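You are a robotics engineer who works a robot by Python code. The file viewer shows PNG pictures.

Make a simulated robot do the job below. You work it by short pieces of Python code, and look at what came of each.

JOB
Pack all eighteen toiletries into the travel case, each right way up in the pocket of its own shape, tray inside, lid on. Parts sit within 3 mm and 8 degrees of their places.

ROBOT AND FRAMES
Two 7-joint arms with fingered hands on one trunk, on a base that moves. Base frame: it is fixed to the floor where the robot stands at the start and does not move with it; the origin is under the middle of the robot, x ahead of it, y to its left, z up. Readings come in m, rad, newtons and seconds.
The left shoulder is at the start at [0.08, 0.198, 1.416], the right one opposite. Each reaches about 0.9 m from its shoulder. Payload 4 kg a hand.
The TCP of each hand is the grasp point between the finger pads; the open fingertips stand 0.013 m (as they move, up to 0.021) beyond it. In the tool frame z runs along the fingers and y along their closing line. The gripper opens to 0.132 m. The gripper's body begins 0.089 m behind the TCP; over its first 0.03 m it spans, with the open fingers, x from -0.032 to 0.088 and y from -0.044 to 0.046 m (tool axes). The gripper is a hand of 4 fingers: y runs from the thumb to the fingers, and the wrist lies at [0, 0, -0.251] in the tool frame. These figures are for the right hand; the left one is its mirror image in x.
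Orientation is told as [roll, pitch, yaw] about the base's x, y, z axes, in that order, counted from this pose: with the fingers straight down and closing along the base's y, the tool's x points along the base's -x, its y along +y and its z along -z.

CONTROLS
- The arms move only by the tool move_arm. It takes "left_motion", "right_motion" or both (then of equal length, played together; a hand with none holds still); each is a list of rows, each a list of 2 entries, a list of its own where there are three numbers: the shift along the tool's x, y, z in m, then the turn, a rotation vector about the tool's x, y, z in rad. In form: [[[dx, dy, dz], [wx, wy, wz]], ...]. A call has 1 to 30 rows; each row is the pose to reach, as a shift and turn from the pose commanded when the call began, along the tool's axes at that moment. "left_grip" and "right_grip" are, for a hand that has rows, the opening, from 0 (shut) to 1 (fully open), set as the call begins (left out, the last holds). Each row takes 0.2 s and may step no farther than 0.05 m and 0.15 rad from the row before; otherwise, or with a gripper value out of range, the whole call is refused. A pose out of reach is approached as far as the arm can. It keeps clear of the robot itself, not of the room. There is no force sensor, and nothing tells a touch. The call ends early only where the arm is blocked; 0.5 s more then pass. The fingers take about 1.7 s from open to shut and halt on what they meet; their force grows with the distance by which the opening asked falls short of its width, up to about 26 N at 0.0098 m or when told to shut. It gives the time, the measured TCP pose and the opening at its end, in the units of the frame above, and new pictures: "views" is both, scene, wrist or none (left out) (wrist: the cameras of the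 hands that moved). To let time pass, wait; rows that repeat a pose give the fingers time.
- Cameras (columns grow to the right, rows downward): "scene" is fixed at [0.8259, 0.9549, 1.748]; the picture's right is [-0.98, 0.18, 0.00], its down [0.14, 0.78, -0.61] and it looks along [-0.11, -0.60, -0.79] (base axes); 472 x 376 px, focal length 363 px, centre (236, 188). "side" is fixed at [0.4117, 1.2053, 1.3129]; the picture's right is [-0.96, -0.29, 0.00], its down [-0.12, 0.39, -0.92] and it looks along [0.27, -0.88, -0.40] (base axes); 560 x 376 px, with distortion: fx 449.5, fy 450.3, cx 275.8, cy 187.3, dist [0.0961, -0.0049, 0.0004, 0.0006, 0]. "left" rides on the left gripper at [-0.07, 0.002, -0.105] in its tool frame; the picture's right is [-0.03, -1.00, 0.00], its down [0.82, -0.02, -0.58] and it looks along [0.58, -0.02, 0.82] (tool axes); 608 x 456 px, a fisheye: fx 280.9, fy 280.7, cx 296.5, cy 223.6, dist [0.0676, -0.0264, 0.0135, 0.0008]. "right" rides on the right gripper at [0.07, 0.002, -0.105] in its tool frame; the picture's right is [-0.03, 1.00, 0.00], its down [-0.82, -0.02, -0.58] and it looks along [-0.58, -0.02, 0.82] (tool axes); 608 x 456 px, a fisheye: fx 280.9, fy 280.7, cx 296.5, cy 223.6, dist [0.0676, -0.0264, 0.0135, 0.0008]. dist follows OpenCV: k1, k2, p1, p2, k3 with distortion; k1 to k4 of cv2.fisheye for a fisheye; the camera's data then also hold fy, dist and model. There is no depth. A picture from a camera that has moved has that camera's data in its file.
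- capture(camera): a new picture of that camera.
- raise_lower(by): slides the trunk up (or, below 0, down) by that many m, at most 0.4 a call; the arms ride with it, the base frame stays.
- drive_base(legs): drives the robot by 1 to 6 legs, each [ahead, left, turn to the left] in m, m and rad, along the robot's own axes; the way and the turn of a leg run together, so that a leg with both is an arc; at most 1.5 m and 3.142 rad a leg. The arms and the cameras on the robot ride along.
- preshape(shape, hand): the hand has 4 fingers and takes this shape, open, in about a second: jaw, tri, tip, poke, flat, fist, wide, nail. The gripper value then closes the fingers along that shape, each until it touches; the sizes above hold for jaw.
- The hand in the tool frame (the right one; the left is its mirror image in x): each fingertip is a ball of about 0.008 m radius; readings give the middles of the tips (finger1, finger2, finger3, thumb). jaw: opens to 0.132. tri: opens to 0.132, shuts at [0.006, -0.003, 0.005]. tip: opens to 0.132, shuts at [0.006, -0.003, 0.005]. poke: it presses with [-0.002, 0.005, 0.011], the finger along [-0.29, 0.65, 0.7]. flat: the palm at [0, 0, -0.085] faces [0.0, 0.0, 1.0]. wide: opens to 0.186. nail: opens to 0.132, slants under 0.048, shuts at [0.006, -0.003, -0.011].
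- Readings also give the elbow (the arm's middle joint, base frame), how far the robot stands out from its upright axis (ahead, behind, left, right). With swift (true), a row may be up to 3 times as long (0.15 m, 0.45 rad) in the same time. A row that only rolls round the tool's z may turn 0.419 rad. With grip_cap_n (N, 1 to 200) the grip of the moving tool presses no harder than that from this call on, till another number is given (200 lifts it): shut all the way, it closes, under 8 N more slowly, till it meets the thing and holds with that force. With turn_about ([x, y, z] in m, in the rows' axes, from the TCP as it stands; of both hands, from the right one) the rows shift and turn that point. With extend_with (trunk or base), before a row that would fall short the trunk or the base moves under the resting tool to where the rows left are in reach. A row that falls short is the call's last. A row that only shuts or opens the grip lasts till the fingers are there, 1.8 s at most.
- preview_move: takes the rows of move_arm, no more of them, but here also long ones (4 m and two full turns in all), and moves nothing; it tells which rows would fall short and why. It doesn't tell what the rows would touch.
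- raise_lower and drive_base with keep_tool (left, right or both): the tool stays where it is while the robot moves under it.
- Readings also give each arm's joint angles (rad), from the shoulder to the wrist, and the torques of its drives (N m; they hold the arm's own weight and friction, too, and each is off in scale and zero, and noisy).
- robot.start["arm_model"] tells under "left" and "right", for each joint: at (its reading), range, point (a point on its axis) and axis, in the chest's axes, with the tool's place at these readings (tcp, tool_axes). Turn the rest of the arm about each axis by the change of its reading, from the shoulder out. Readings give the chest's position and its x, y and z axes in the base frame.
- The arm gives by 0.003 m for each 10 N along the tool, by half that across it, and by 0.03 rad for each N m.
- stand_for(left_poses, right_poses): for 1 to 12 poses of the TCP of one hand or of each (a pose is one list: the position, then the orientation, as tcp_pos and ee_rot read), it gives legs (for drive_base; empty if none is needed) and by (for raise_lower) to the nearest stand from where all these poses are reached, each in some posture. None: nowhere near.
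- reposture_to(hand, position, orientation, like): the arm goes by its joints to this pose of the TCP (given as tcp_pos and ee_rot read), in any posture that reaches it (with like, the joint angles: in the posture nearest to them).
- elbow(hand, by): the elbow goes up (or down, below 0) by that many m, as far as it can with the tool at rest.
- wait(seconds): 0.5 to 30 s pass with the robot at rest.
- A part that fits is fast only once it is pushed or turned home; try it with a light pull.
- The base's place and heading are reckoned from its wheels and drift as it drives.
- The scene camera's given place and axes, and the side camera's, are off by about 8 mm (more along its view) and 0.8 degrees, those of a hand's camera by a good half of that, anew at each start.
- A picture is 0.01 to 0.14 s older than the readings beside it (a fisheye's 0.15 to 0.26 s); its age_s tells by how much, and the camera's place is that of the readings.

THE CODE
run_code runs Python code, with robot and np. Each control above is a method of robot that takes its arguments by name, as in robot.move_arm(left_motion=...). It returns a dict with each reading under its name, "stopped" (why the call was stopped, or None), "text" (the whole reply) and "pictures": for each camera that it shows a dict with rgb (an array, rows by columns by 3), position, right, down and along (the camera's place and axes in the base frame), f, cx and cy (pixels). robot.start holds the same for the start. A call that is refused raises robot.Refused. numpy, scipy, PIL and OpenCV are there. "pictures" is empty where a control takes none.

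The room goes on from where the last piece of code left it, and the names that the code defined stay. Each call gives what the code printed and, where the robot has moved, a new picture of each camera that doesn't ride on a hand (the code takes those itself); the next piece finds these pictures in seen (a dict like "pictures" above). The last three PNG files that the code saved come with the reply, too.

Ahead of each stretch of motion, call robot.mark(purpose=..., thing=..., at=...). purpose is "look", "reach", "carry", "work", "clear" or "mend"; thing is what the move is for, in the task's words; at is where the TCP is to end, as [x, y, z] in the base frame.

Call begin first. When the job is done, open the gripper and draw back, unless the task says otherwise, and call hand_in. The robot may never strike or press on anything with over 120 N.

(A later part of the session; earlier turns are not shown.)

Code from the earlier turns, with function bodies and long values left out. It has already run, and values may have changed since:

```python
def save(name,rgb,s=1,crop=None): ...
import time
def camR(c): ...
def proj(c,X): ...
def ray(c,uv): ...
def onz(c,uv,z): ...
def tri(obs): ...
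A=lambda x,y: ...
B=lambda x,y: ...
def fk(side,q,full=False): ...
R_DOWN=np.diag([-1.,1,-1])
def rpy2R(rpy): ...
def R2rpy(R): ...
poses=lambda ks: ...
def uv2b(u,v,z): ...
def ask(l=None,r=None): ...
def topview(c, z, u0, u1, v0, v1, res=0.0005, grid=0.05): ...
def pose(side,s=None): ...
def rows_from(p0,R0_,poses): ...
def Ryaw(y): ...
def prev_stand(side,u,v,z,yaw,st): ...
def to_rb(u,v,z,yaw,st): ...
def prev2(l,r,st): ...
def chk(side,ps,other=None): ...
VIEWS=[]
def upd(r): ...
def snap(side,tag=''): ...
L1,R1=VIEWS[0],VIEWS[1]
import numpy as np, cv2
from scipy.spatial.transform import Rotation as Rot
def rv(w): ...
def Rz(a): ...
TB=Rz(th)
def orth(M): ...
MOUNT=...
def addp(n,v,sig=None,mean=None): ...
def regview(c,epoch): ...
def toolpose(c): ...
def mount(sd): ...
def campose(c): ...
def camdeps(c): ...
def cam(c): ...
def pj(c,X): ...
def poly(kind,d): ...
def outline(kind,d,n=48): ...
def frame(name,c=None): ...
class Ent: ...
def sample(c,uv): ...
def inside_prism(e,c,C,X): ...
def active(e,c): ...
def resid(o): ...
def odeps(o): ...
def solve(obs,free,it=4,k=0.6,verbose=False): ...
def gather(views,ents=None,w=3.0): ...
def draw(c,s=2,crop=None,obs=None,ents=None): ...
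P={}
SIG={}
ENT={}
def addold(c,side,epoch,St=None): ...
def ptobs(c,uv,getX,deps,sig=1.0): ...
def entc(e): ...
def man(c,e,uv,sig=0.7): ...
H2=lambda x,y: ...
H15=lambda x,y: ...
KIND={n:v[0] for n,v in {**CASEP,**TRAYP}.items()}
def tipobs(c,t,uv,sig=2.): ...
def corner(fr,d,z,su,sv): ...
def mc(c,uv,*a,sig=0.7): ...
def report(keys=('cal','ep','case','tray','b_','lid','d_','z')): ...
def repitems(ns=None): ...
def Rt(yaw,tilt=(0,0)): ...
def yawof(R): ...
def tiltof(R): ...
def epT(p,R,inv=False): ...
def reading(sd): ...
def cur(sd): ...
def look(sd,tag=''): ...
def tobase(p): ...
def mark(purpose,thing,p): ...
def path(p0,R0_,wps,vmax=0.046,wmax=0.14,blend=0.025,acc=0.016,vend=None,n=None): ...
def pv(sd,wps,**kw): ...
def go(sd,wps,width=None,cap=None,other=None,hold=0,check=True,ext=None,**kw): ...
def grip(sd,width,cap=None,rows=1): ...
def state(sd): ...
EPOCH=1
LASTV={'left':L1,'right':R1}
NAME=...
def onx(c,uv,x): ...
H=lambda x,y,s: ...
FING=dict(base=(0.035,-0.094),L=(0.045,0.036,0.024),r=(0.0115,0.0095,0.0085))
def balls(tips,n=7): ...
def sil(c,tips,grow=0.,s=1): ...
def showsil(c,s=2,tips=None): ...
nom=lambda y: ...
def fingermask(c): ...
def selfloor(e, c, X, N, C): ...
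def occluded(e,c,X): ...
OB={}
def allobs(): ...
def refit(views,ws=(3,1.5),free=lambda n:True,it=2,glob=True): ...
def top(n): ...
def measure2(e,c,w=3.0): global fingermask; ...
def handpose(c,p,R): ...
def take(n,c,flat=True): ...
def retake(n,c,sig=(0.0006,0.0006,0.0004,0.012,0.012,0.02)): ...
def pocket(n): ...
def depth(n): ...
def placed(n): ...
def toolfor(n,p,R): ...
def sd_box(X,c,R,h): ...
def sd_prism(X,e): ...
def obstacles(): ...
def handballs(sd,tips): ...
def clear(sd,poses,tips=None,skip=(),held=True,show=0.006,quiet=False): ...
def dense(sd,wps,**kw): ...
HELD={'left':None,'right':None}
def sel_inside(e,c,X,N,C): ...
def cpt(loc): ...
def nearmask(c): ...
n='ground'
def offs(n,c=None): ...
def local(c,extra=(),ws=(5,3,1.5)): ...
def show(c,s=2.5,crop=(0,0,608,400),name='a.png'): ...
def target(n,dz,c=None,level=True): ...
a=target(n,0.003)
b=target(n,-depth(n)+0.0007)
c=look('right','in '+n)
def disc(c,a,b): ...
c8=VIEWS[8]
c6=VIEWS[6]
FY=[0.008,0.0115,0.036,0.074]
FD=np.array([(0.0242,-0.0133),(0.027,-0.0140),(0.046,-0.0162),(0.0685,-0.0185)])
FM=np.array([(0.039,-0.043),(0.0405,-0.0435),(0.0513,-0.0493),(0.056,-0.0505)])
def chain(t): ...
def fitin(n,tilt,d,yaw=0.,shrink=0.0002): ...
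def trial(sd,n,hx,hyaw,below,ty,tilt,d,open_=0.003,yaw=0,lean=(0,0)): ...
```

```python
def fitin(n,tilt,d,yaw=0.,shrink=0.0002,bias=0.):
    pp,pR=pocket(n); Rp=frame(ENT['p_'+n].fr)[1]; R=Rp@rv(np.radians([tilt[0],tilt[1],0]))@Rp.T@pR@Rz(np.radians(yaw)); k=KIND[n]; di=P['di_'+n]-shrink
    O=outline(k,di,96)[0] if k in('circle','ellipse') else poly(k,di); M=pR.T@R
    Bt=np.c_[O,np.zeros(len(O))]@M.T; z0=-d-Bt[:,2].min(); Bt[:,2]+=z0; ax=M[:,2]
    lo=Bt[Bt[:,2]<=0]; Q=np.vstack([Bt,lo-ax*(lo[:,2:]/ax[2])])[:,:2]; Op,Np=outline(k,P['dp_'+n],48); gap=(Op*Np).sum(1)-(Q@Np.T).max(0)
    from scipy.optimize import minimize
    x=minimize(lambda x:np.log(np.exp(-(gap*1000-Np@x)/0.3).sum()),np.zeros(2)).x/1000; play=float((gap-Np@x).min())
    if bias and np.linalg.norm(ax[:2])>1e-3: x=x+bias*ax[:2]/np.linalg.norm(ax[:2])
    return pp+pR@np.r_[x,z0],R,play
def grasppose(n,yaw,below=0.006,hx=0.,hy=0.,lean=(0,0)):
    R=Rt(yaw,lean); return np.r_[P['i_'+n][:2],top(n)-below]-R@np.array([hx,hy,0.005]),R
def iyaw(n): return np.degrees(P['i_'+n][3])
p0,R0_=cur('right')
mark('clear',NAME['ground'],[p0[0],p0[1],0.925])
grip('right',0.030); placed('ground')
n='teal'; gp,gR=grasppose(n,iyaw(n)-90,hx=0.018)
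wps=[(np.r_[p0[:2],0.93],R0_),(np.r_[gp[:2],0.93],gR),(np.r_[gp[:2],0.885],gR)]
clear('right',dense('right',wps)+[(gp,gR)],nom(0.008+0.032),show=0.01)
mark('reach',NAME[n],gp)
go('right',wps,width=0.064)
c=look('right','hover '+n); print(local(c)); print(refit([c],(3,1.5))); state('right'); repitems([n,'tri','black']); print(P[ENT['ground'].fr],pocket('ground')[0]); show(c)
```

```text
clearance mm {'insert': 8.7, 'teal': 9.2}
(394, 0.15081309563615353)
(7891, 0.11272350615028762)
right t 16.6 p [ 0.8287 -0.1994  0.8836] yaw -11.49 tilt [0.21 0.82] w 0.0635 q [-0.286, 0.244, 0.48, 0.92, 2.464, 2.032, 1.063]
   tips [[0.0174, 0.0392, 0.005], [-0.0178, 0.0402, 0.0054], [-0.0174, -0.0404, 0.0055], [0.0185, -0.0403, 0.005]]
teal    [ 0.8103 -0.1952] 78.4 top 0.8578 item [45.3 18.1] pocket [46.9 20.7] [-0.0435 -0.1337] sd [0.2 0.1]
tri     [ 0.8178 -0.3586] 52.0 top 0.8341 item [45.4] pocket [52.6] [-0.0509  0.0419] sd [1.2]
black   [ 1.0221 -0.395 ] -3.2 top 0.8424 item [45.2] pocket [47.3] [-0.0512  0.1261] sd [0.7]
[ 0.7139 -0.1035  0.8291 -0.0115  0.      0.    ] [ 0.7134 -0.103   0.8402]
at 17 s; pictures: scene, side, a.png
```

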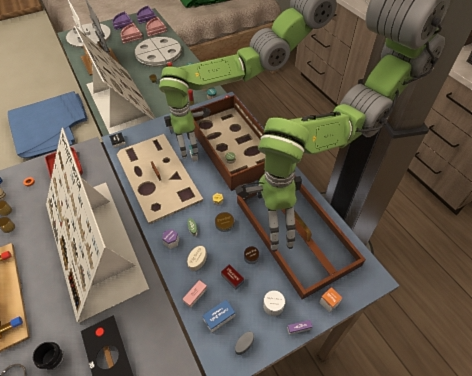

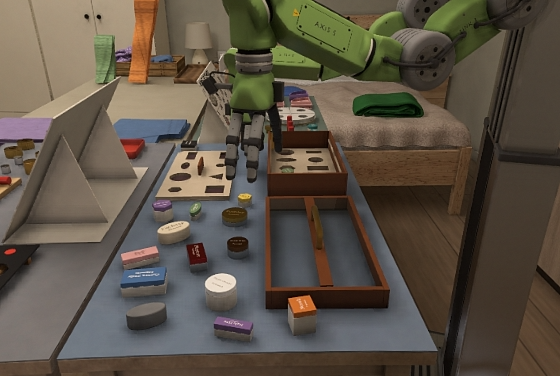

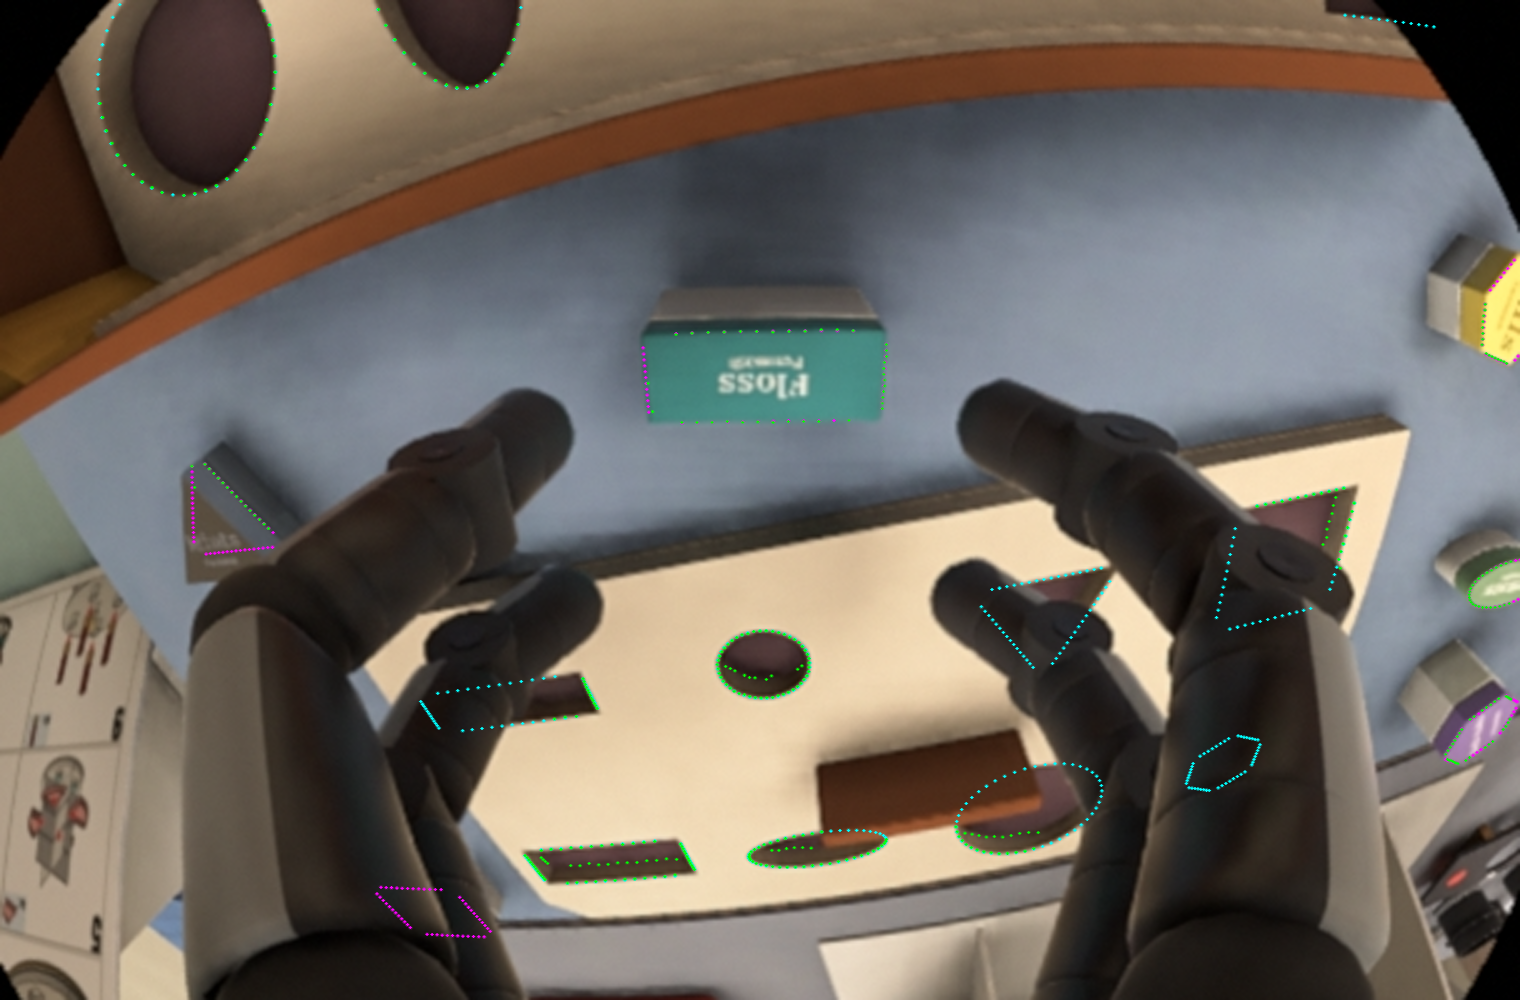

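```python
gp,gR=grasppose(n,iyaw(n)-90,hx=0.018)
go('right',[(gp,gR)],vend=0.006)
grip('right',0.033,cap=10)
c=look('right','grasp '+n); take(n,c); print(local(c)); state('right'); print(gp,P[ENT[n].fr]); show(c)
```

```text
(265, 0.12639738672244852)
right t 19.0 p [ 0.8274 -0.1983  0.8544] yaw -11.50 tilt [-0.05 -0.39] w 0.0353 q [-0.288, 0.255, 0.414, 0.913, 2.524, 1.913, 1.127]
   tips [[0.0179, 0.0283, 0.0052], [-0.0174, 0.011, 0.0015], [-0.0178, -0.0111, 0.0016], [0.0181, -0.0276, 0.0045]]
[ 0.828  -0.1989  0.8568] [0.017  0.0005 0.0323 0.0005 0.0096 1.5519]
at 19 s; pictures: scene, side, a.png
```

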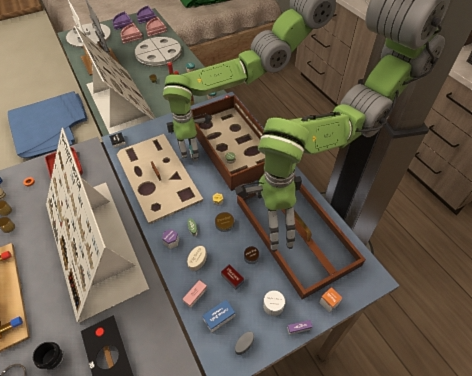

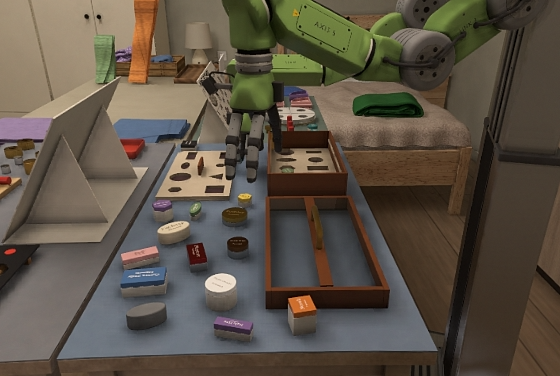

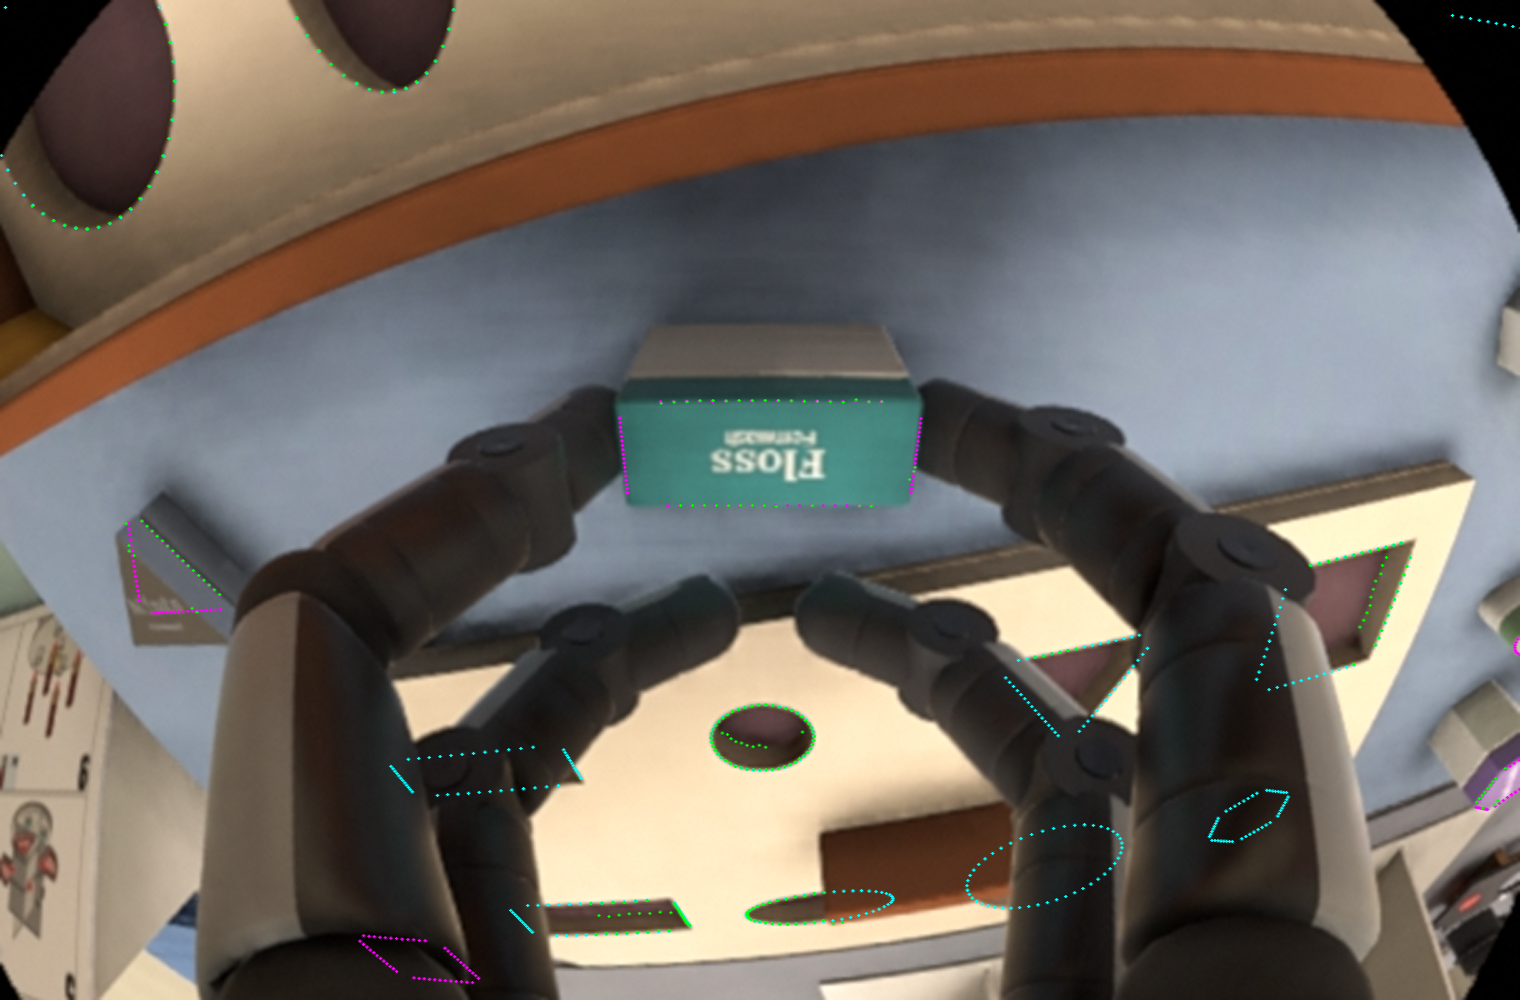

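```python
src4=r'''
class Side:
    """foot edge and the two upright outline edges of an item's body"""
    mode='side'; sel=None; bias='b_line'; loc=None
    def __init__(s,e): s.e=e; s.name='s_'+e.name; s.fr=e.fr; s.kind=e.kind; s.dim=e.dim; s.z=e.z; s.side=getattr(e,'side',None)
    @property
    def valid(s): return s.e.valid
    def deps(s): return [s.dim,s.fr,s.z,'b_line','capx']
    def geo(s,c):
        p,R=frame(s.fr,c); C=(campose(c)[0]-p)@R; f={'hex':1/.866,'tri':2}.get(s.kind,1); d=P[s.dim]-P['capx'][0]*f*(s.e.name not in('soap','gray')); O,N=outline(s.kind,d,48)
        Vv=outline(s.kind,d,360)[0] if s.kind in('circle','ellipse') else poly(s.kind,d); a=-C[:2]/np.linalg.norm(C[:2]); b=np.array([-a[1],a[0]])
        ang=np.arctan2((Vv-C[:2])@b,(Vv-C[:2])@a); zs=np.linspace(0.002,P[s.z][0]-0.011,8)
        X=[np.c_[O,np.zeros(48)]];Nn=[np.c_[N,np.zeros(48)]];T=[np.cross([0,0,1.],Nn[0])]
        for i,sg in((ang.argmax(),1),(ang.argmin(),-1)):
            X.append(np.c_[np.tile(Vv[i],(8,1)),zs]); Nn.append(np.tile(np.r_[b*sg,0],(8,1))); T.append(np.tile([0,0,1.],(8,1)))
        vis=np.r_[((C[:2]-O)*N).sum(1)>0.022*C[2]/0.13,np.full(16,(np.linalg.norm(C[:2])>d.max()+0.02)&(P[s.z][0]>0.016))]
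        return np.vstack(X)@R.T+p,np.vstack(Nn)@R.T,np.vstack(T)@R.T,vis
    def pts(s,c=None): return s.geo(c)[:2]
def maskof(c,ztop=None,grow=-0.0003):
    key=('m',None if ztop is None else round(ztop,3),grow)
    if key in c: return c[key]
    mp,mR=mount(c['side']); k=dict(c,position=mp,right=mR[0],down=mR[1],along=mR[2]); m=np.zeros((456,608),np.uint8); a=np.arange(20)*np.pi/10
    sx=1 if c['side']=='right' else -1; T=np.array(c['S'][c['side']+'_fingertips'])
    for b in balls([t for t in T if t[0]*sx>0.004],9):
        if ztop is not None and b[2]-0.003>ztop: continue
        d=b[:3]-mp; D=np.linalg.norm(d); d/=D; e1=np.cross(d,[0,0,1.]); e1/=np.linalg.norm(e1); e2=np.cross(d,e1); t=np.tan(np.arcsin(min(.9,(b[3]+grow)/D)))
        cv2.fillPoly(m,[(proj(k,mp+d+t*(np.cos(a)[:,None]*e1+np.sin(a)[:,None]*e2))+.5).astype(np.int32)],1)
    m[400:]=1; c[key]=m; return m
def measure(e,c,w=3.0):
    side=e.mode=='side'; inhand=e.fr.startswith('h_')
    if side:
        if e.fr.startswith('s_') or c['side'] not in MOUNT: return None
        X,N,T,ok=e.geo(c)
    else: X,N=e.pts(c); T=np.cross([0,0,1.],N); ok=np.ones(len(X),bool)
    k=cam(c); dist=np.linalg.norm(X.mean(0)-k['position'])
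    if side and dist>0.22: return None
    u=proj(k,X); m=fingermask(c); Hh,W=m.shape; ok=ok&((X-k['position'])@k['along']>0.02)&(u[:,0]>3)&(u[:,0]<W-4)&(u[:,1]>3)&(u[:,1]<Hh-4)
    if ok.sum()<4: return None
    tt=proj(k,X+T*1e-4)-u; nn=proj(k,X+N*1e-4)-u; tt/=np.linalg.norm(tt,axis=1)[:,None]
    n=np.c_[tt[:,1],-tt[:,0]]; n*=np.sign((n*nn).sum(1))[:,None]
    if inhand: m=maskof(c,None,0.0012) if side else maskof(c,P[e.fr][2]-P[e.z][0]-0.002)
    if e.sel is not None: ok&=e.sel(e,c,X,N,k['position'])
    ui=np.clip(u.round().astype(int),0,[W-1,Hh-1]); ok&=m[ui[:,1],ui[:,0]]==0
    if ok.sum()<4: return None
    ok&=~occluded(e.e if side else e,c,X)
    if side and inhand:
        pp,pR=pocket(e.e.name)
        if np.linalg.norm(X.mean(0)[:2]-pp[:2])<0.02: ok&=(X-pp)@pR[:,2]>0.002
    if ok.sum()<4: return None
    ts=np.arange(-w-3,w+3.01,0.25); G=u[:,None]+ts[None,:,None]*n[:,None]
    I=(sample(c,G)*2+sample(c,G+tt[:,None]*.8)+sample(c,G-tt[:,None]*.8))/4
    D=np.zeros_like(I); D[:,2:-2]=I[:,4:]-I[:,:-4]
    if e.mode=='pocket': g=D.mean(2)
    elif getattr(e,'pol',None) is not None: g=D@np.array(e.pol,float)
    else: g=np.linalg.norm(D,axis=2)/1.73
    if e.mode=='top':
        cen=X.mean(0); Q=np.concatenate([cen+(X-cen)*s for s in(0.9,0.8,0.7,0.5)]); col=np.median(sample(c,proj(k,Q)[np.tile(ok,4)][None])[0],0)
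    idx=[];off=[]
    for i in np.where(ok)[0]:
        gi=g[i]; j=np.arange(12,len(ts)-12); pk=j[(gi[j]>=gi[j-1])&(gi[j]>gi[j+1])&(gi[j]>(7 if e.mode=='pocket' else 3.5))]
        if e.mode=='pocket': pk=[q for q in pk if I[i,q+8,0]>I[i,q+8,2]+15 and I[i,q+8,1]>0.72*I[i,q+8,0] and I[i,q+8,0]>80]
        if e.mode=='top':
            def good(q):
                a=I[i,q-7]; s=np.clip(a@col/(col@col),0.78,1.2); return np.linalg.norm(a-s*col)<max(12,0.3*np.linalg.norm(I[i,q+7]-a)) and gi[q]>0.3*gi[max(0,q-10):q+10].max()
            pk=[q for q in pk if good(q)]
        if len(pk)==0: continue
        pk=np.array(pk); q=pk[np.argmax(gi[pk]*np.exp(-.5*(ts[pk]/w)**2))] if e.mode!='top' else pk[np.argmin(abs(ts[pk]+0.3))]
        den=gi[q-1]-2*gi[q]+gi[q+1]; idx.append(i); off.append(ts[q]+(0.125*(gi[q-1]-gi[q+1])/den if den<0 else 0))
    if len(idx)<4: return None
    idx=np.array(idx); off=np.array(off); sp=np.median(np.linalg.norm(np.diff(u,axis=0),axis=1))
    return dict(e=e,c=c,idx=idx,m=u[idx]+off[:,None]*n[idx],n=n[idx],sig=0.35*np.sqrt(max(1,3.0/sp))*{'pocket':1,'side':2.}.get(e.mode,1.4))
def gather(views,ents=None,w=3.0):
    out=[]
    for c in views:
        for e in list(ents if ents is not None else ENT.values()):
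            if active(e,c) and e.mode!='none':
                o=measure(e,c,w)
                if o: out.append(o)
                if e.mode=='top' and o:
                    o=measure(Side(e),c,w)
                    if o: out.append(o)
    return out
def show(c,s=2.5,crop=(0,0,608,400),name='a.png',gamma=0.75):
    es=[e for e in ENT.values() if e.mode in('top','pocket')]; c2=dict(c,rgb=(255*(c['rgb']/255.)**gamma).astype(np.uint8))
    im=draw(c2,s,crop,[dict(o,c=c2) for o in OB.get(c['id'],[])],es); n=HELD.get(c['side'])
    if n in KIND:
        X,N,T,ok=Side(ENT[n]).geo(c)
        for q in pj(c,X[ok]): cv2.circle(im,(int(((q[0]-crop[0]+.5)*s-.5)*8),int(((q[1]-crop[1]+.5)*s-.5)*8)),6,(255,120,0),-1,cv2.LINE_AA,3)
    if name: save(name,im)
    return im
'''
open('meas.py','w').write(src4); exec(src4); addp('capx',[0.0004],0.0004)
# the triangle had slipped into a false fit
TM=[ptobs(c,H(117,535,2.5),lambda:frame('i_tri')[0]+frame('i_tri')[1]@np.r_[poly('tri',P['di_tri'])[2],P['_Htri']],['i_tri','_Htri'])]
P['i_tri'][[0,1,3]]=[0.8227,-0.352,np.radians(70)]; P['_Htri'][0]=0.022; P['di_tri'][0]=0.024
k=cam(c); print([ (onz(k,H(*q,2.5),0.844)[0]) for q in ((117,535),(133,645))],[(onz(cam(VIEWS[10]),H(*q,2.5),0.844)[0]) for q in ((181,474),(187,583))])
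hv=[v for v in VIEWS if v['side'] in MOUNT]
print(refit(VIEWS,(2.5,1.5))); report(('cal_l','cal_r','case','tray','b_','cap','z','d_')); repitems()
for v in hv:
    p,R=toolpose(v); d=[]
    for key in('rd','cm'):
        a,b=v[key]; d.append(np.r_[(TB.T@a-p)*1000,Rot.from_matrix(TB.T@b@R.T).as_rotvec()*1000].round(1))
    print(v['id'],v['tag'],d)
print(P[ENT[n].fr],SIG[ENT[n].fr]); show(c)
```

```text
[array([ 0.7984, -0.3517,  0.844 ]), array([ 0.8301, -0.3778,  0.844 ])] [array([ 0.7984, -0.3532,  0.844 ]), array([ 0.8305, -0.3779,  0.844 ])]
(8694, 0.11869888817867691)
cal_left [ 0.0042 -0.0018 -0.0026 -0.002   0.0096 -0.0017] [0.0006 0.0006 0.0006 0.0024 0.0021 0.0022]
cal_right [-0.0047 -0.0038  0.0042 -0.0026  0.0045  0.0028] [0.0005 0.0005 0.0004 0.0008 0.0012 0.0015]
b_pocket [-0.2492] [0.0164]
b_top [0.0049] [0.0354]
b_line [0.0748] [0.0698]
case [ 0.669  -0.1684  0.8411 -0.0131] [0.0006 0.0006 0.0002 0.0018]
tray [ 0.9545 -0.1726  0.8343 -0.002 ] [0.0012 0.0012 0.0002 0.0026]
z_rim [0.0554] [0.0001]
d_rim_in [0.0916 0.1693] [0.0002 0.0003]
d_rim_out [0.097  0.1748] [0.0002 0.0003]
ztab [0.8237] [0.0008]
d_lid_out [0.1005 0.1777] [0.0004 0.0005]
d_lid_in [0.093 0.17 ] None
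z_cfloor [-0.011] [0.0006]
z_tfloor [-0.0088] [0.0001]
d_ledge [0.0874 0.1507] [0.0003 0.0006]
z_ledge [0.0341] [0.001]
capx [-0.] [0.0001]
blue    [0.9851 0.3476] 6.1 top 0.8509 item [70.5 39.6] pocket [73.3 41.5] [0.0433 0.133 ] sd [0.4 0.4]
ground  [ 0.8166 -0.0699] -3.7 top 0.8535 item [33.] pocket [35.4] [0.0433 0.0664] sd [0.1]
phex    [1.0078 0.0846] -3.6 top 0.8589 item [44.5] pocket [47.9] [ 0.0433 -0.0002] sd [0.4]
gray    [0.9605 0.4351] 19.5 top 0.8481 item [57.7 28.1] pocket [61.2 31.8] [ 0.0432 -0.0669] sd [0.4 0.3]
white   [0.8488 0.3888] 1.8 top 0.8611 item [51.5] pocket [53.4] [ 0.0431 -0.1335] sd [0.2]
orange  [0.7188 0.4514] 11.8 top 0.8649 item [35.4] pocket [37.5] [-0.0435  0.1331] sd [0.3]
soap    [0.9662 0.1753] 35.9 top 0.8480 item [68.5 43.2] pocket [71.1 45.5] [-0.0435  0.0665] sd [0.8 0.7]
red     [0.9059 0.2722] 105.7 top 0.8488 item [56.3 31.2] pocket [59.1 33.8] [-0.0434 -0.0001] sd [0.3 0.3]
brown   [0.8292 0.241 ] -0.0 top 0.8488 item [41.8] pocket [44.6] [-0.0437 -0.0668] sd [0.2]
teal    [ 0.8098 -0.1947] 78.4 top 0.8590 item [45.  17.9] pocket [46.8 20.7] [-0.0434 -0.1335] sd [0.1 0.1]
yhex    [0.8241 0.0207] 12.0 top 0.8450 item [34.4] pocket [36.4] [0.0501 0.1262] sd [0.2]
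powder  [0.8438 0.1046] 1.0 top 0.8427 item [56.8] pocket [58.9] [0.0504 0.0421] sd [0.2]
gell    [0.9359 0.074 ] 81.4 top 0.8426 item [51.6 22.4] pocket [54.4 24.5] [ 0.0506 -0.0419] sd [1.2 0.5]
pink    [1.0126 0.269 ] 24.2 top 0.8467 item [64.8 20.8] pocket [67.3 27.3] [ 0.0448 -0.1259] sd [0.4 0.8]
black   [ 1.0202 -0.393 ] -2.1 top 0.8439 item [45.9] pocket [47.3] [-0.0511  0.126 ] sd [0.7]
tri     [ 0.8223 -0.3519] 70.7 top 0.8447 item [47.6] pocket [52.6] [-0.0508  0.0419] sd [0.5]
lip     [ 0.5698 -0.3998] 0.0 top 0.8456 item [21.7] pocket [27.2] [-0.0507 -0.0421] sd [4.7]
purpn   [0.8234 0.468 ] -15.8 top 0.8453 item [56.4 16.5] pocket [59.1 18.1] [-0.0503 -0.1262] sd [0.3 0.3]
0 arrive [array([ 0.7,  0.5,  0.1, -0.1,  0.4, -1.3]), array([ 0.1,  1.5, -1.2,  0.2, -0.3,  1.8])]
1 arrive [array([ 0.6, -1.1,  1.1, -0.2,  2.1, -0.1]), array([ 1.5, -0.7, -0.5, -0.2,  0.8,  0. ])]
4 start [array([-0.1, -1.2,  1.3,  0.2, -0.8, -2.5]), array([ 0. ,  0.7, -0.2,  0.2,  0.6, -2.5])]
5 start [array([ 0.2, -0.2,  0.1, -0.2, -1.4, -1.4]), array([-0.5, -0.3,  0.3,  0.2,  1.8, -1.3])]
6 hover ground [array([-0.6, -1.3,  1.4,  0.5, -0.4,  0.5]), array([0.5, 0.2, 0.8, 0.7, 0.5, 1.1])]
7 grasp ground [array([ 0.1,  0.2, -0.2,  0.1,  1.5,  0. ]), array([ 0.3,  0.1, -0.9, -1.4,  2. ,  0.3])]
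8 over ground [array([-0.1,  0.2, -0.3,  0.8, -2.2, -1.2]), array([ 1. , -0.6, -0.7, -0.2,  1.2, -0.8])]
9 in ground [array([-2. , -1.3,  1.2, -0.6, -2.2,  2.2]), array([ 0.2, -0. ,  0.3,  0.8,  0.9, -0. ])]
10 hover teal [array([-1.3,  1.1, -1.4, -1.2, -2.7,  1.4]), array([-0.3,  1.5, -2.7,  0.4, -2.2, -0.4])]
11 grasp teal [array([-1.2,  0.3, -0.1, -0.5,  1. , -0.5]), array([ 0.4, -0.6,  0.1, -0.4,  0.6, -0.6])]
[0.018  0.0007 0.0316 0.0044 0.0129 1.5541] [0.0005 0.0005 0.0003 0.0052 0.0043 0.0044]
at 19 s; pictures: a.png
```

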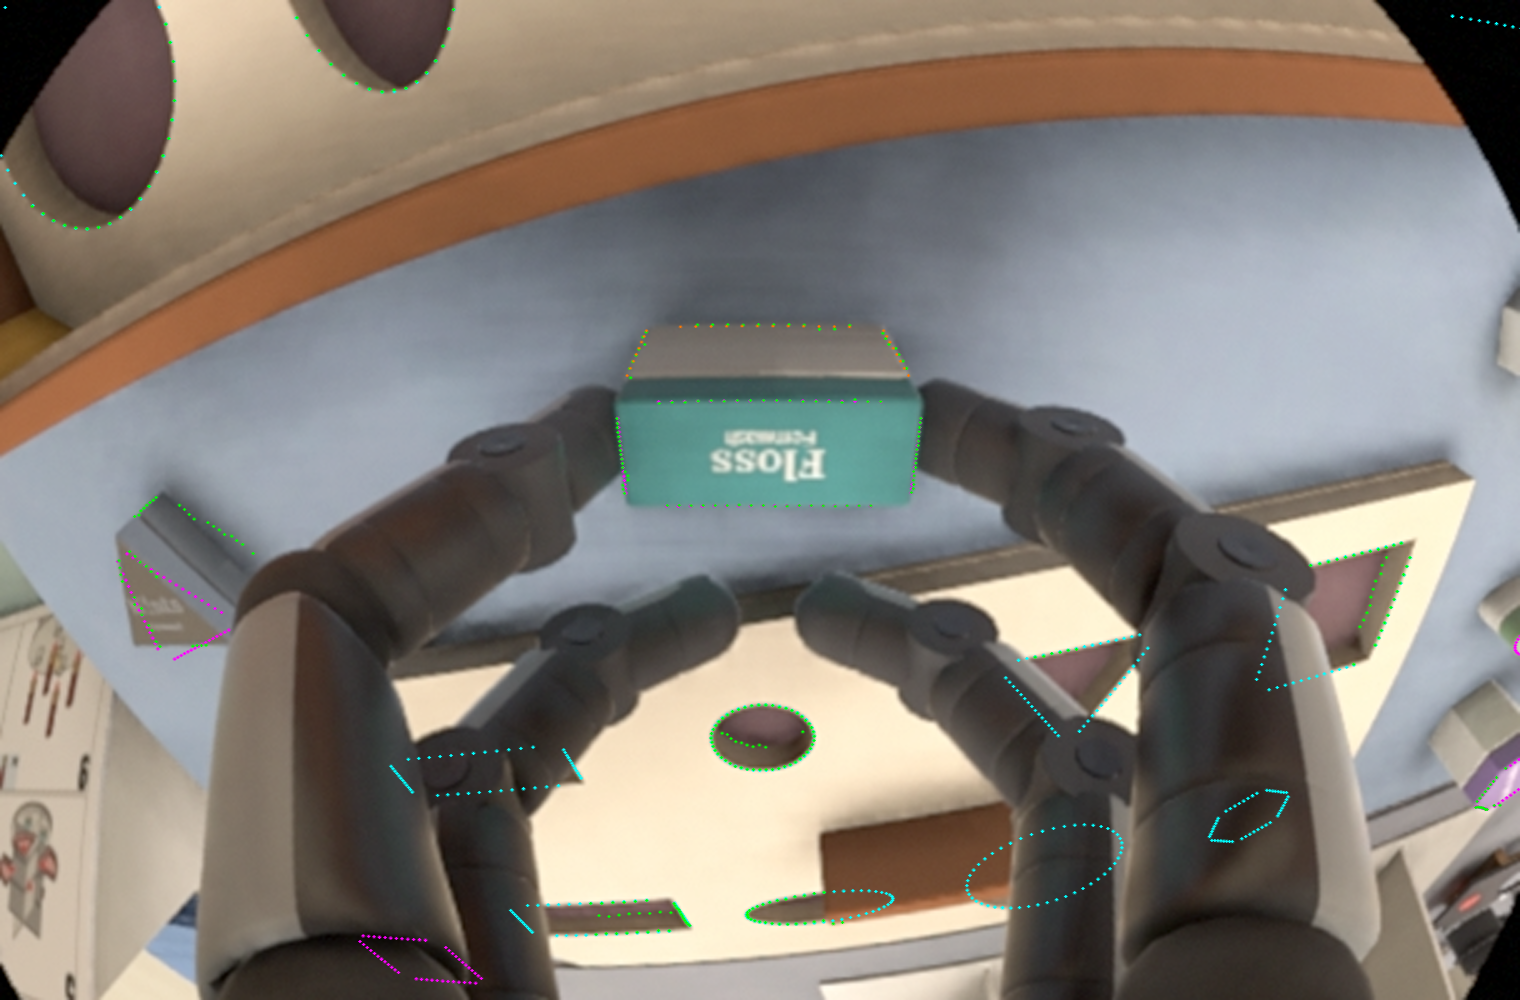

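```python
SYM={'circle':0,'ellipse':180,'rect':180,'square':90,'hex':60,'tri':120}
def goal(n,tyaw,tilt=(0,0),d=None,bias=0.):
    d=depth(n)-0.0008 if d is None else d; q=P[ENT[n].fr]; pR=pocket(n)[1]; py=np.degrees(np.arctan2(pR[1,0],pR[0,0])); y=tyaw+np.degrees(q[5])-py; s=SYM[KIND[n]]
    if s: y=np.round(y/s)*s
    p,R,play=fitin(n,tilt,d,y,shrink=0.,bias=bias); tp,tR=toolfor(n,p,R); return tp,tR,play,d
def yawpath(p0,R0_,p1,R1_,y0,y1,m=None):
    """straight way with the yaw running from y0 to y1 (degrees, not wrapped)"""
    m=m or max(1,int(np.ceil(abs(y1-y0)/80))); T0_=R0_@Rt(y0).T; T1=R1_@Rt(y1).T; w0=Rot.from_matrix(T0_).as_rotvec(); w1=Rot.from_matrix(T1).as_rotvec()
    return [(p0*(1-s)+p1*s,rv(w0*(1-s)+w1*s)@Rt(y0*(1-s)+y1*s)) for s in np.arange(1,m+1)/m]
def unwrap(y,ref): return ref+(y-ref+180)%360-180
def carrypath(sd,tp,tR,zc,y0=None,y1=None,via=None):
    p0,R0_=cur(sd); y0=unwrap(yawof(R0_),YAWREF[sd] if y0 is None else y0); y1=unwrap(yawof(tR),y0 if y1 is None else y1); a=np.r_[p0[:2],zc]; b=np.r_[tp[:2],zc]
    return [(a,R0_)]+yawpath(a,R0_,b,tR,y0,y1)+[(tp,tR)],y1
YAWREF={'right':0,'left':-18}
def look(sd,tag=''):
    time.sleep(0.4); c=snap(sd,tag); regview(c,EPOCH); LASTV[sd]=c; return c
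tp,tR,play,d=goal(n,90,(0,7.5),0.0085); hov=tp+[0,0,d+0.004]
wps,y1=carrypath('right',hov,tR,0.95); print(tp,y1,tiltof(tR),play)
clear('right',dense('right',wps),show=0.012); clear('right',[(tp,tR)]); print(pv('right',wps+[(tp,tR)]))
```

```text
[ 0.628  -0.2839  0.8671] 90.15448338165248 [0.8402 7.2324] 0.0004994626999287186
clearance mm {'wall_u-': 5.7, 'ledge-': 10.8}
clearance mm {'wall_u-': 4.4}
every row is in reach
at 19 s; pictures: scene, side
```

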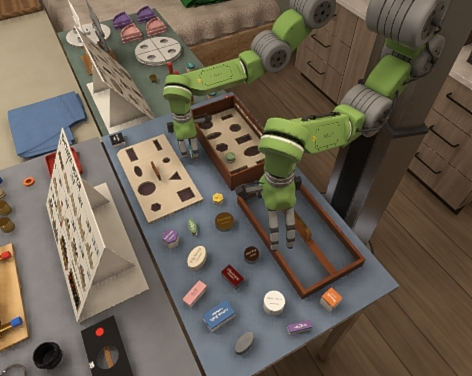

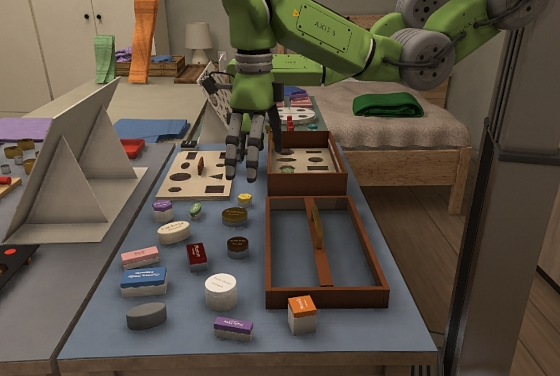

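```python
wps,y1=carrypath('right',hov+[0.006,0.003,0],tR,0.95); wps[-1]=(hov,tR)
mark('carry',NAME[n],tp)
go('right',wps,vend=0.006,hold=1)
c=look('right','over '+n); retake(n,c,(0.0015,0.0008,0.0006,0.02,0.05,0.02)); print(local(c)); offs(n); print(refit([c],(1.5,))); offs(n); state('right'); print(hov); show(c)
```

```text
(501, 0.130316961559069)
teal foot - pocket mm [0.69 2.38 6.  ] yaw 0.99 tilt [-0.36  7.64] hand [0.0185 0.001  0.0321 0.0057 0.0196 1.5736] view [0.0006 0.0016 0.0003 0.0029 0.0016 0.0016]
(9194, 0.11725837997888588)
teal foot - pocket mm [0.62 2.34 6.09] yaw 1.04 tilt [-0.29  7.71] hand [0.0183 0.0006 0.032  0.0078 0.0179 1.5752] view [0.0002 0.0006 0.0003 0.0022 0.0008 0.0014]
right t 24.4 p [ 0.6293 -0.282   0.8791] yaw 90.01 tilt [0.73 7.27] w 0.036 q [-0.009, -0.609, 1.182, 1.03, 2.374, 2.14, -1.051]
   tips [[0.0183, 0.0286, 0.0053], [-0.018, 0.0156, 0.0018], [-0.0175, -0.0157, 0.0015], [0.0181, -0.0276, 0.0045]]
[ 0.628  -0.2839  0.8796]
at 24 s; pictures: scene, side, a.png
```

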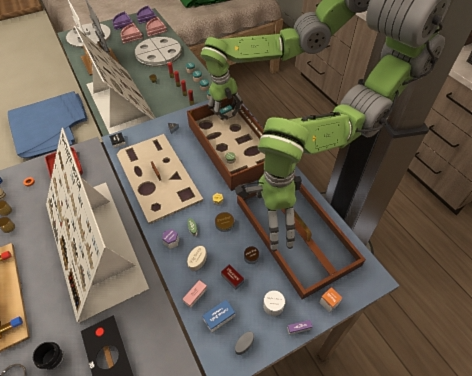

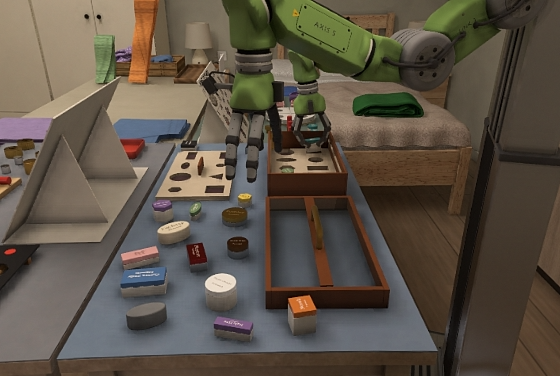

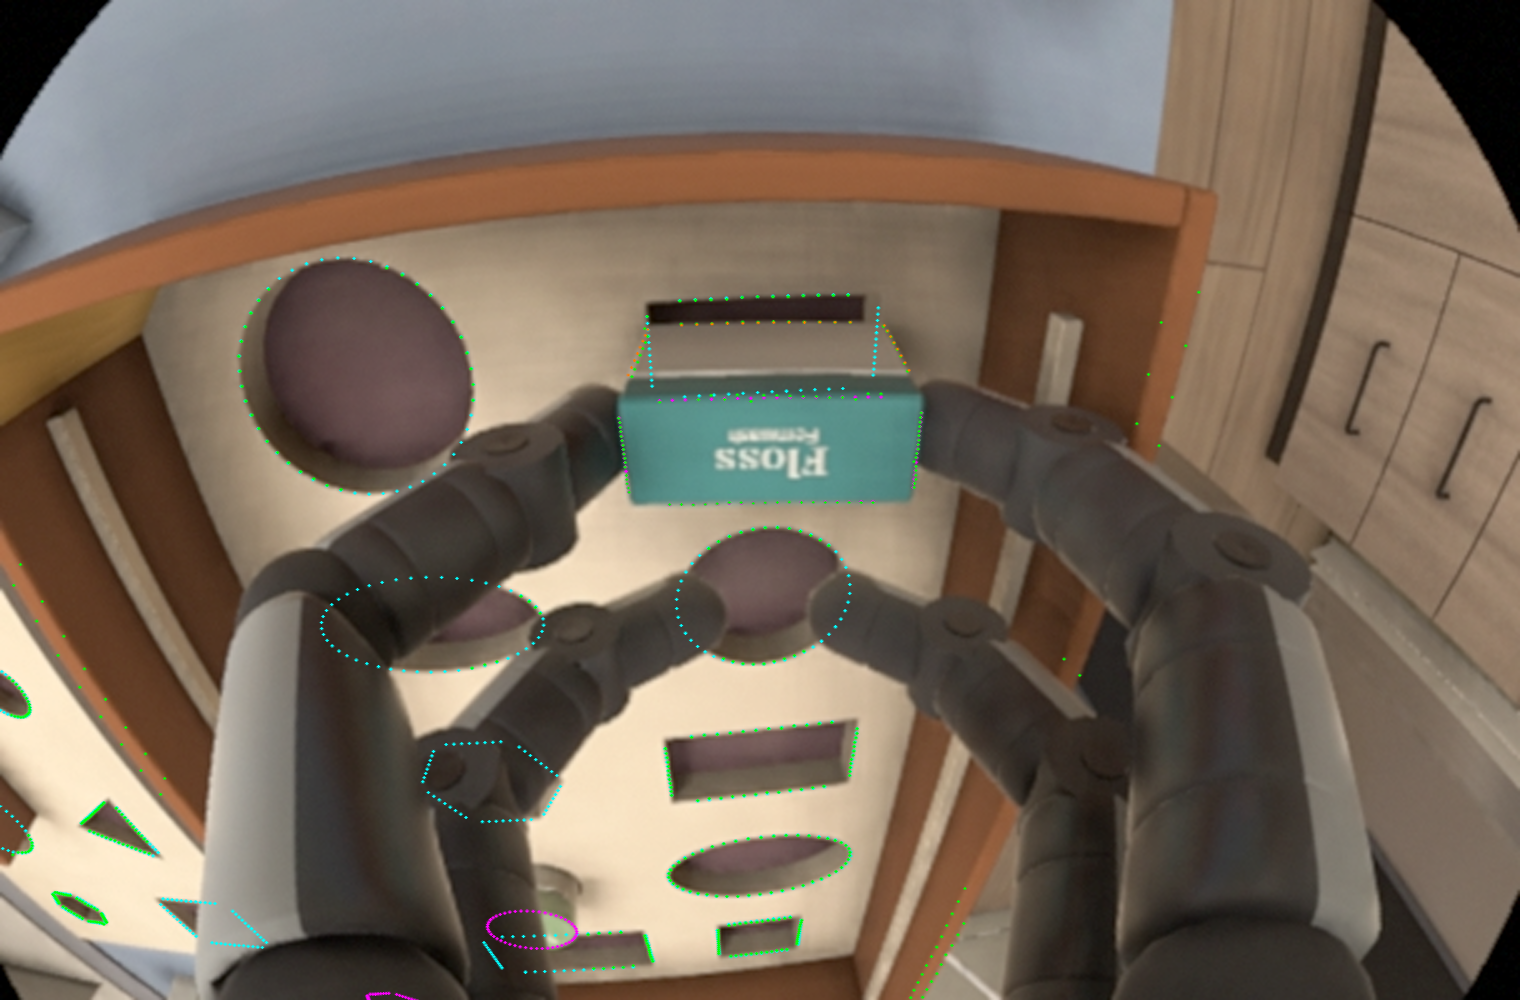

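```python
def insert(n,tyaw,tilt=(0,0),d=None,bias=0.,top_=0.0025):
    sd=ENT[n].side; tp,tR,play,d=goal(n,tyaw,tilt,d,bias); a=tp+[0,0,d+top_]; clear(sd,[(a,tR),(tp,tR)],show=0.004)
    go(sd,[(a,tR),(tp,tR)],blend=0.001,vmax=0.005,wmax=0.015,acc=0.002,hold=1)
    c=look(sd,'in '+n); retake(n,c,(0.001,0.001,0.001,0.02,0.03,0.02)); local(c); offs(n); state(sd); print('   aim',tp,round(yawof(tR),2),tiltof(tR).round(2),'play',round(play*1000,2)); return c
c=insert(n,90,(0,7.5),0.0085); show(c)
```

```text
clearance mm {}
teal foot - pocket mm [-1.06  0.62 -5.17] yaw 0.35 tilt [0.57 8.06] hand [0.0179 0.0008 0.0321 0.0147 0.0095 1.5777] view [ 0.0001  0.001  -0.0006  0.0016  0.0012 -0.    ]
right t 25.9 p [ 0.628  -0.2843  0.868 ] yaw 89.15 tilt [1.11 7.22] w 0.0354 q [0.007, -0.59, 1.145, 1.023, 2.4, 2.105, -1.028]
   tips [[0.0183, 0.0286, 0.0053], [-0.0175, 0.0127, 0.0029], [-0.0181, -0.0137, 0.0012], [0.0181, -0.0276, 0.0045]]
   aim [ 0.6283 -0.2846  0.8675] 88.96 [1.11 7.02] play 0.57
at 26 s; pictures: scene, side, a.png
```

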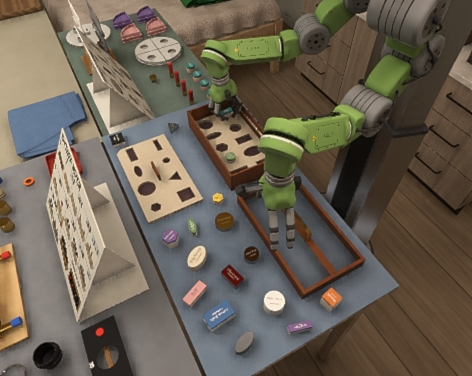

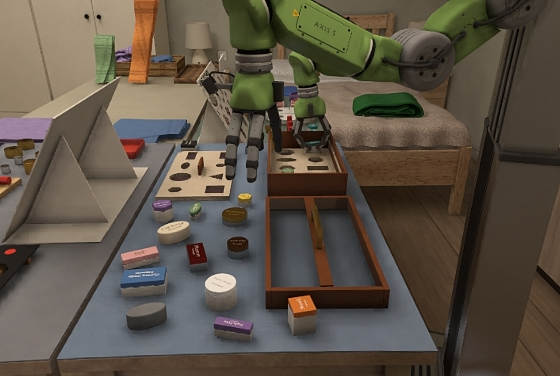

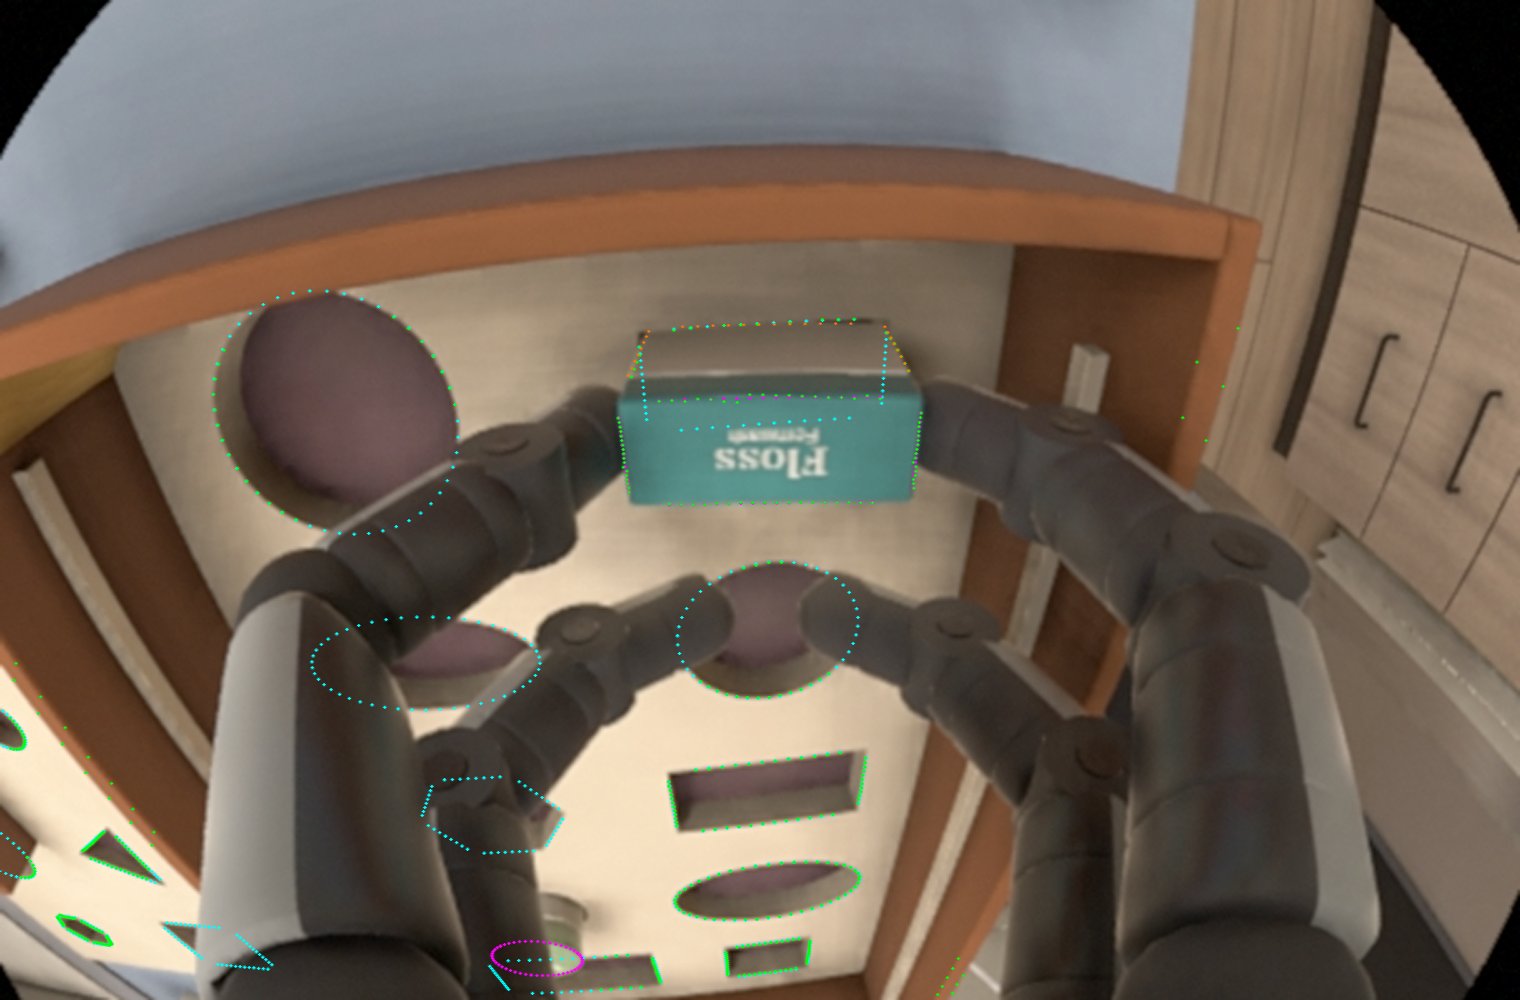

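```python
p0,R0_=cur('right'); park=np.array([0.62,-0.53,0.97])
wps=[(p0+[0.001,0,0.015],R0_),(p0+[0.01,0,0.075],R0_),(park,Rt(80))]
clear('right',dense('right',wps),nom(0.0325),held=False,skip=(n,),show=0.008); print(pv('right',wps))
mark('clear',NAME[n],park)
grip('right',0.049); placed(n)
go('right',wps,blend=0.015)
c=look('right','parked'); print(local(c)); state('right'); show(c)
```

```text
clearance mm {'wall_u-': 2.1, 'ledge-': 4.3}
every row is in reach
(446, 0.11810685880308401)
right t 30.0 p [ 0.6165 -0.5292  0.9678] yaw 80.02 tilt [ 0.11 -0.26] w 0.0487 q [0.592, -0.185, 1.213, 0.744, 2.365, 2.208, -1.511]
   tips [[0.0183, 0.0336, 0.005], [-0.0178, 0.0322, 0.0056], [-0.0183, -0.0316, 0.0049], [0.0182, -0.0326, 0.0043]]
at 30 s; pictures: scene, side, a.png
```

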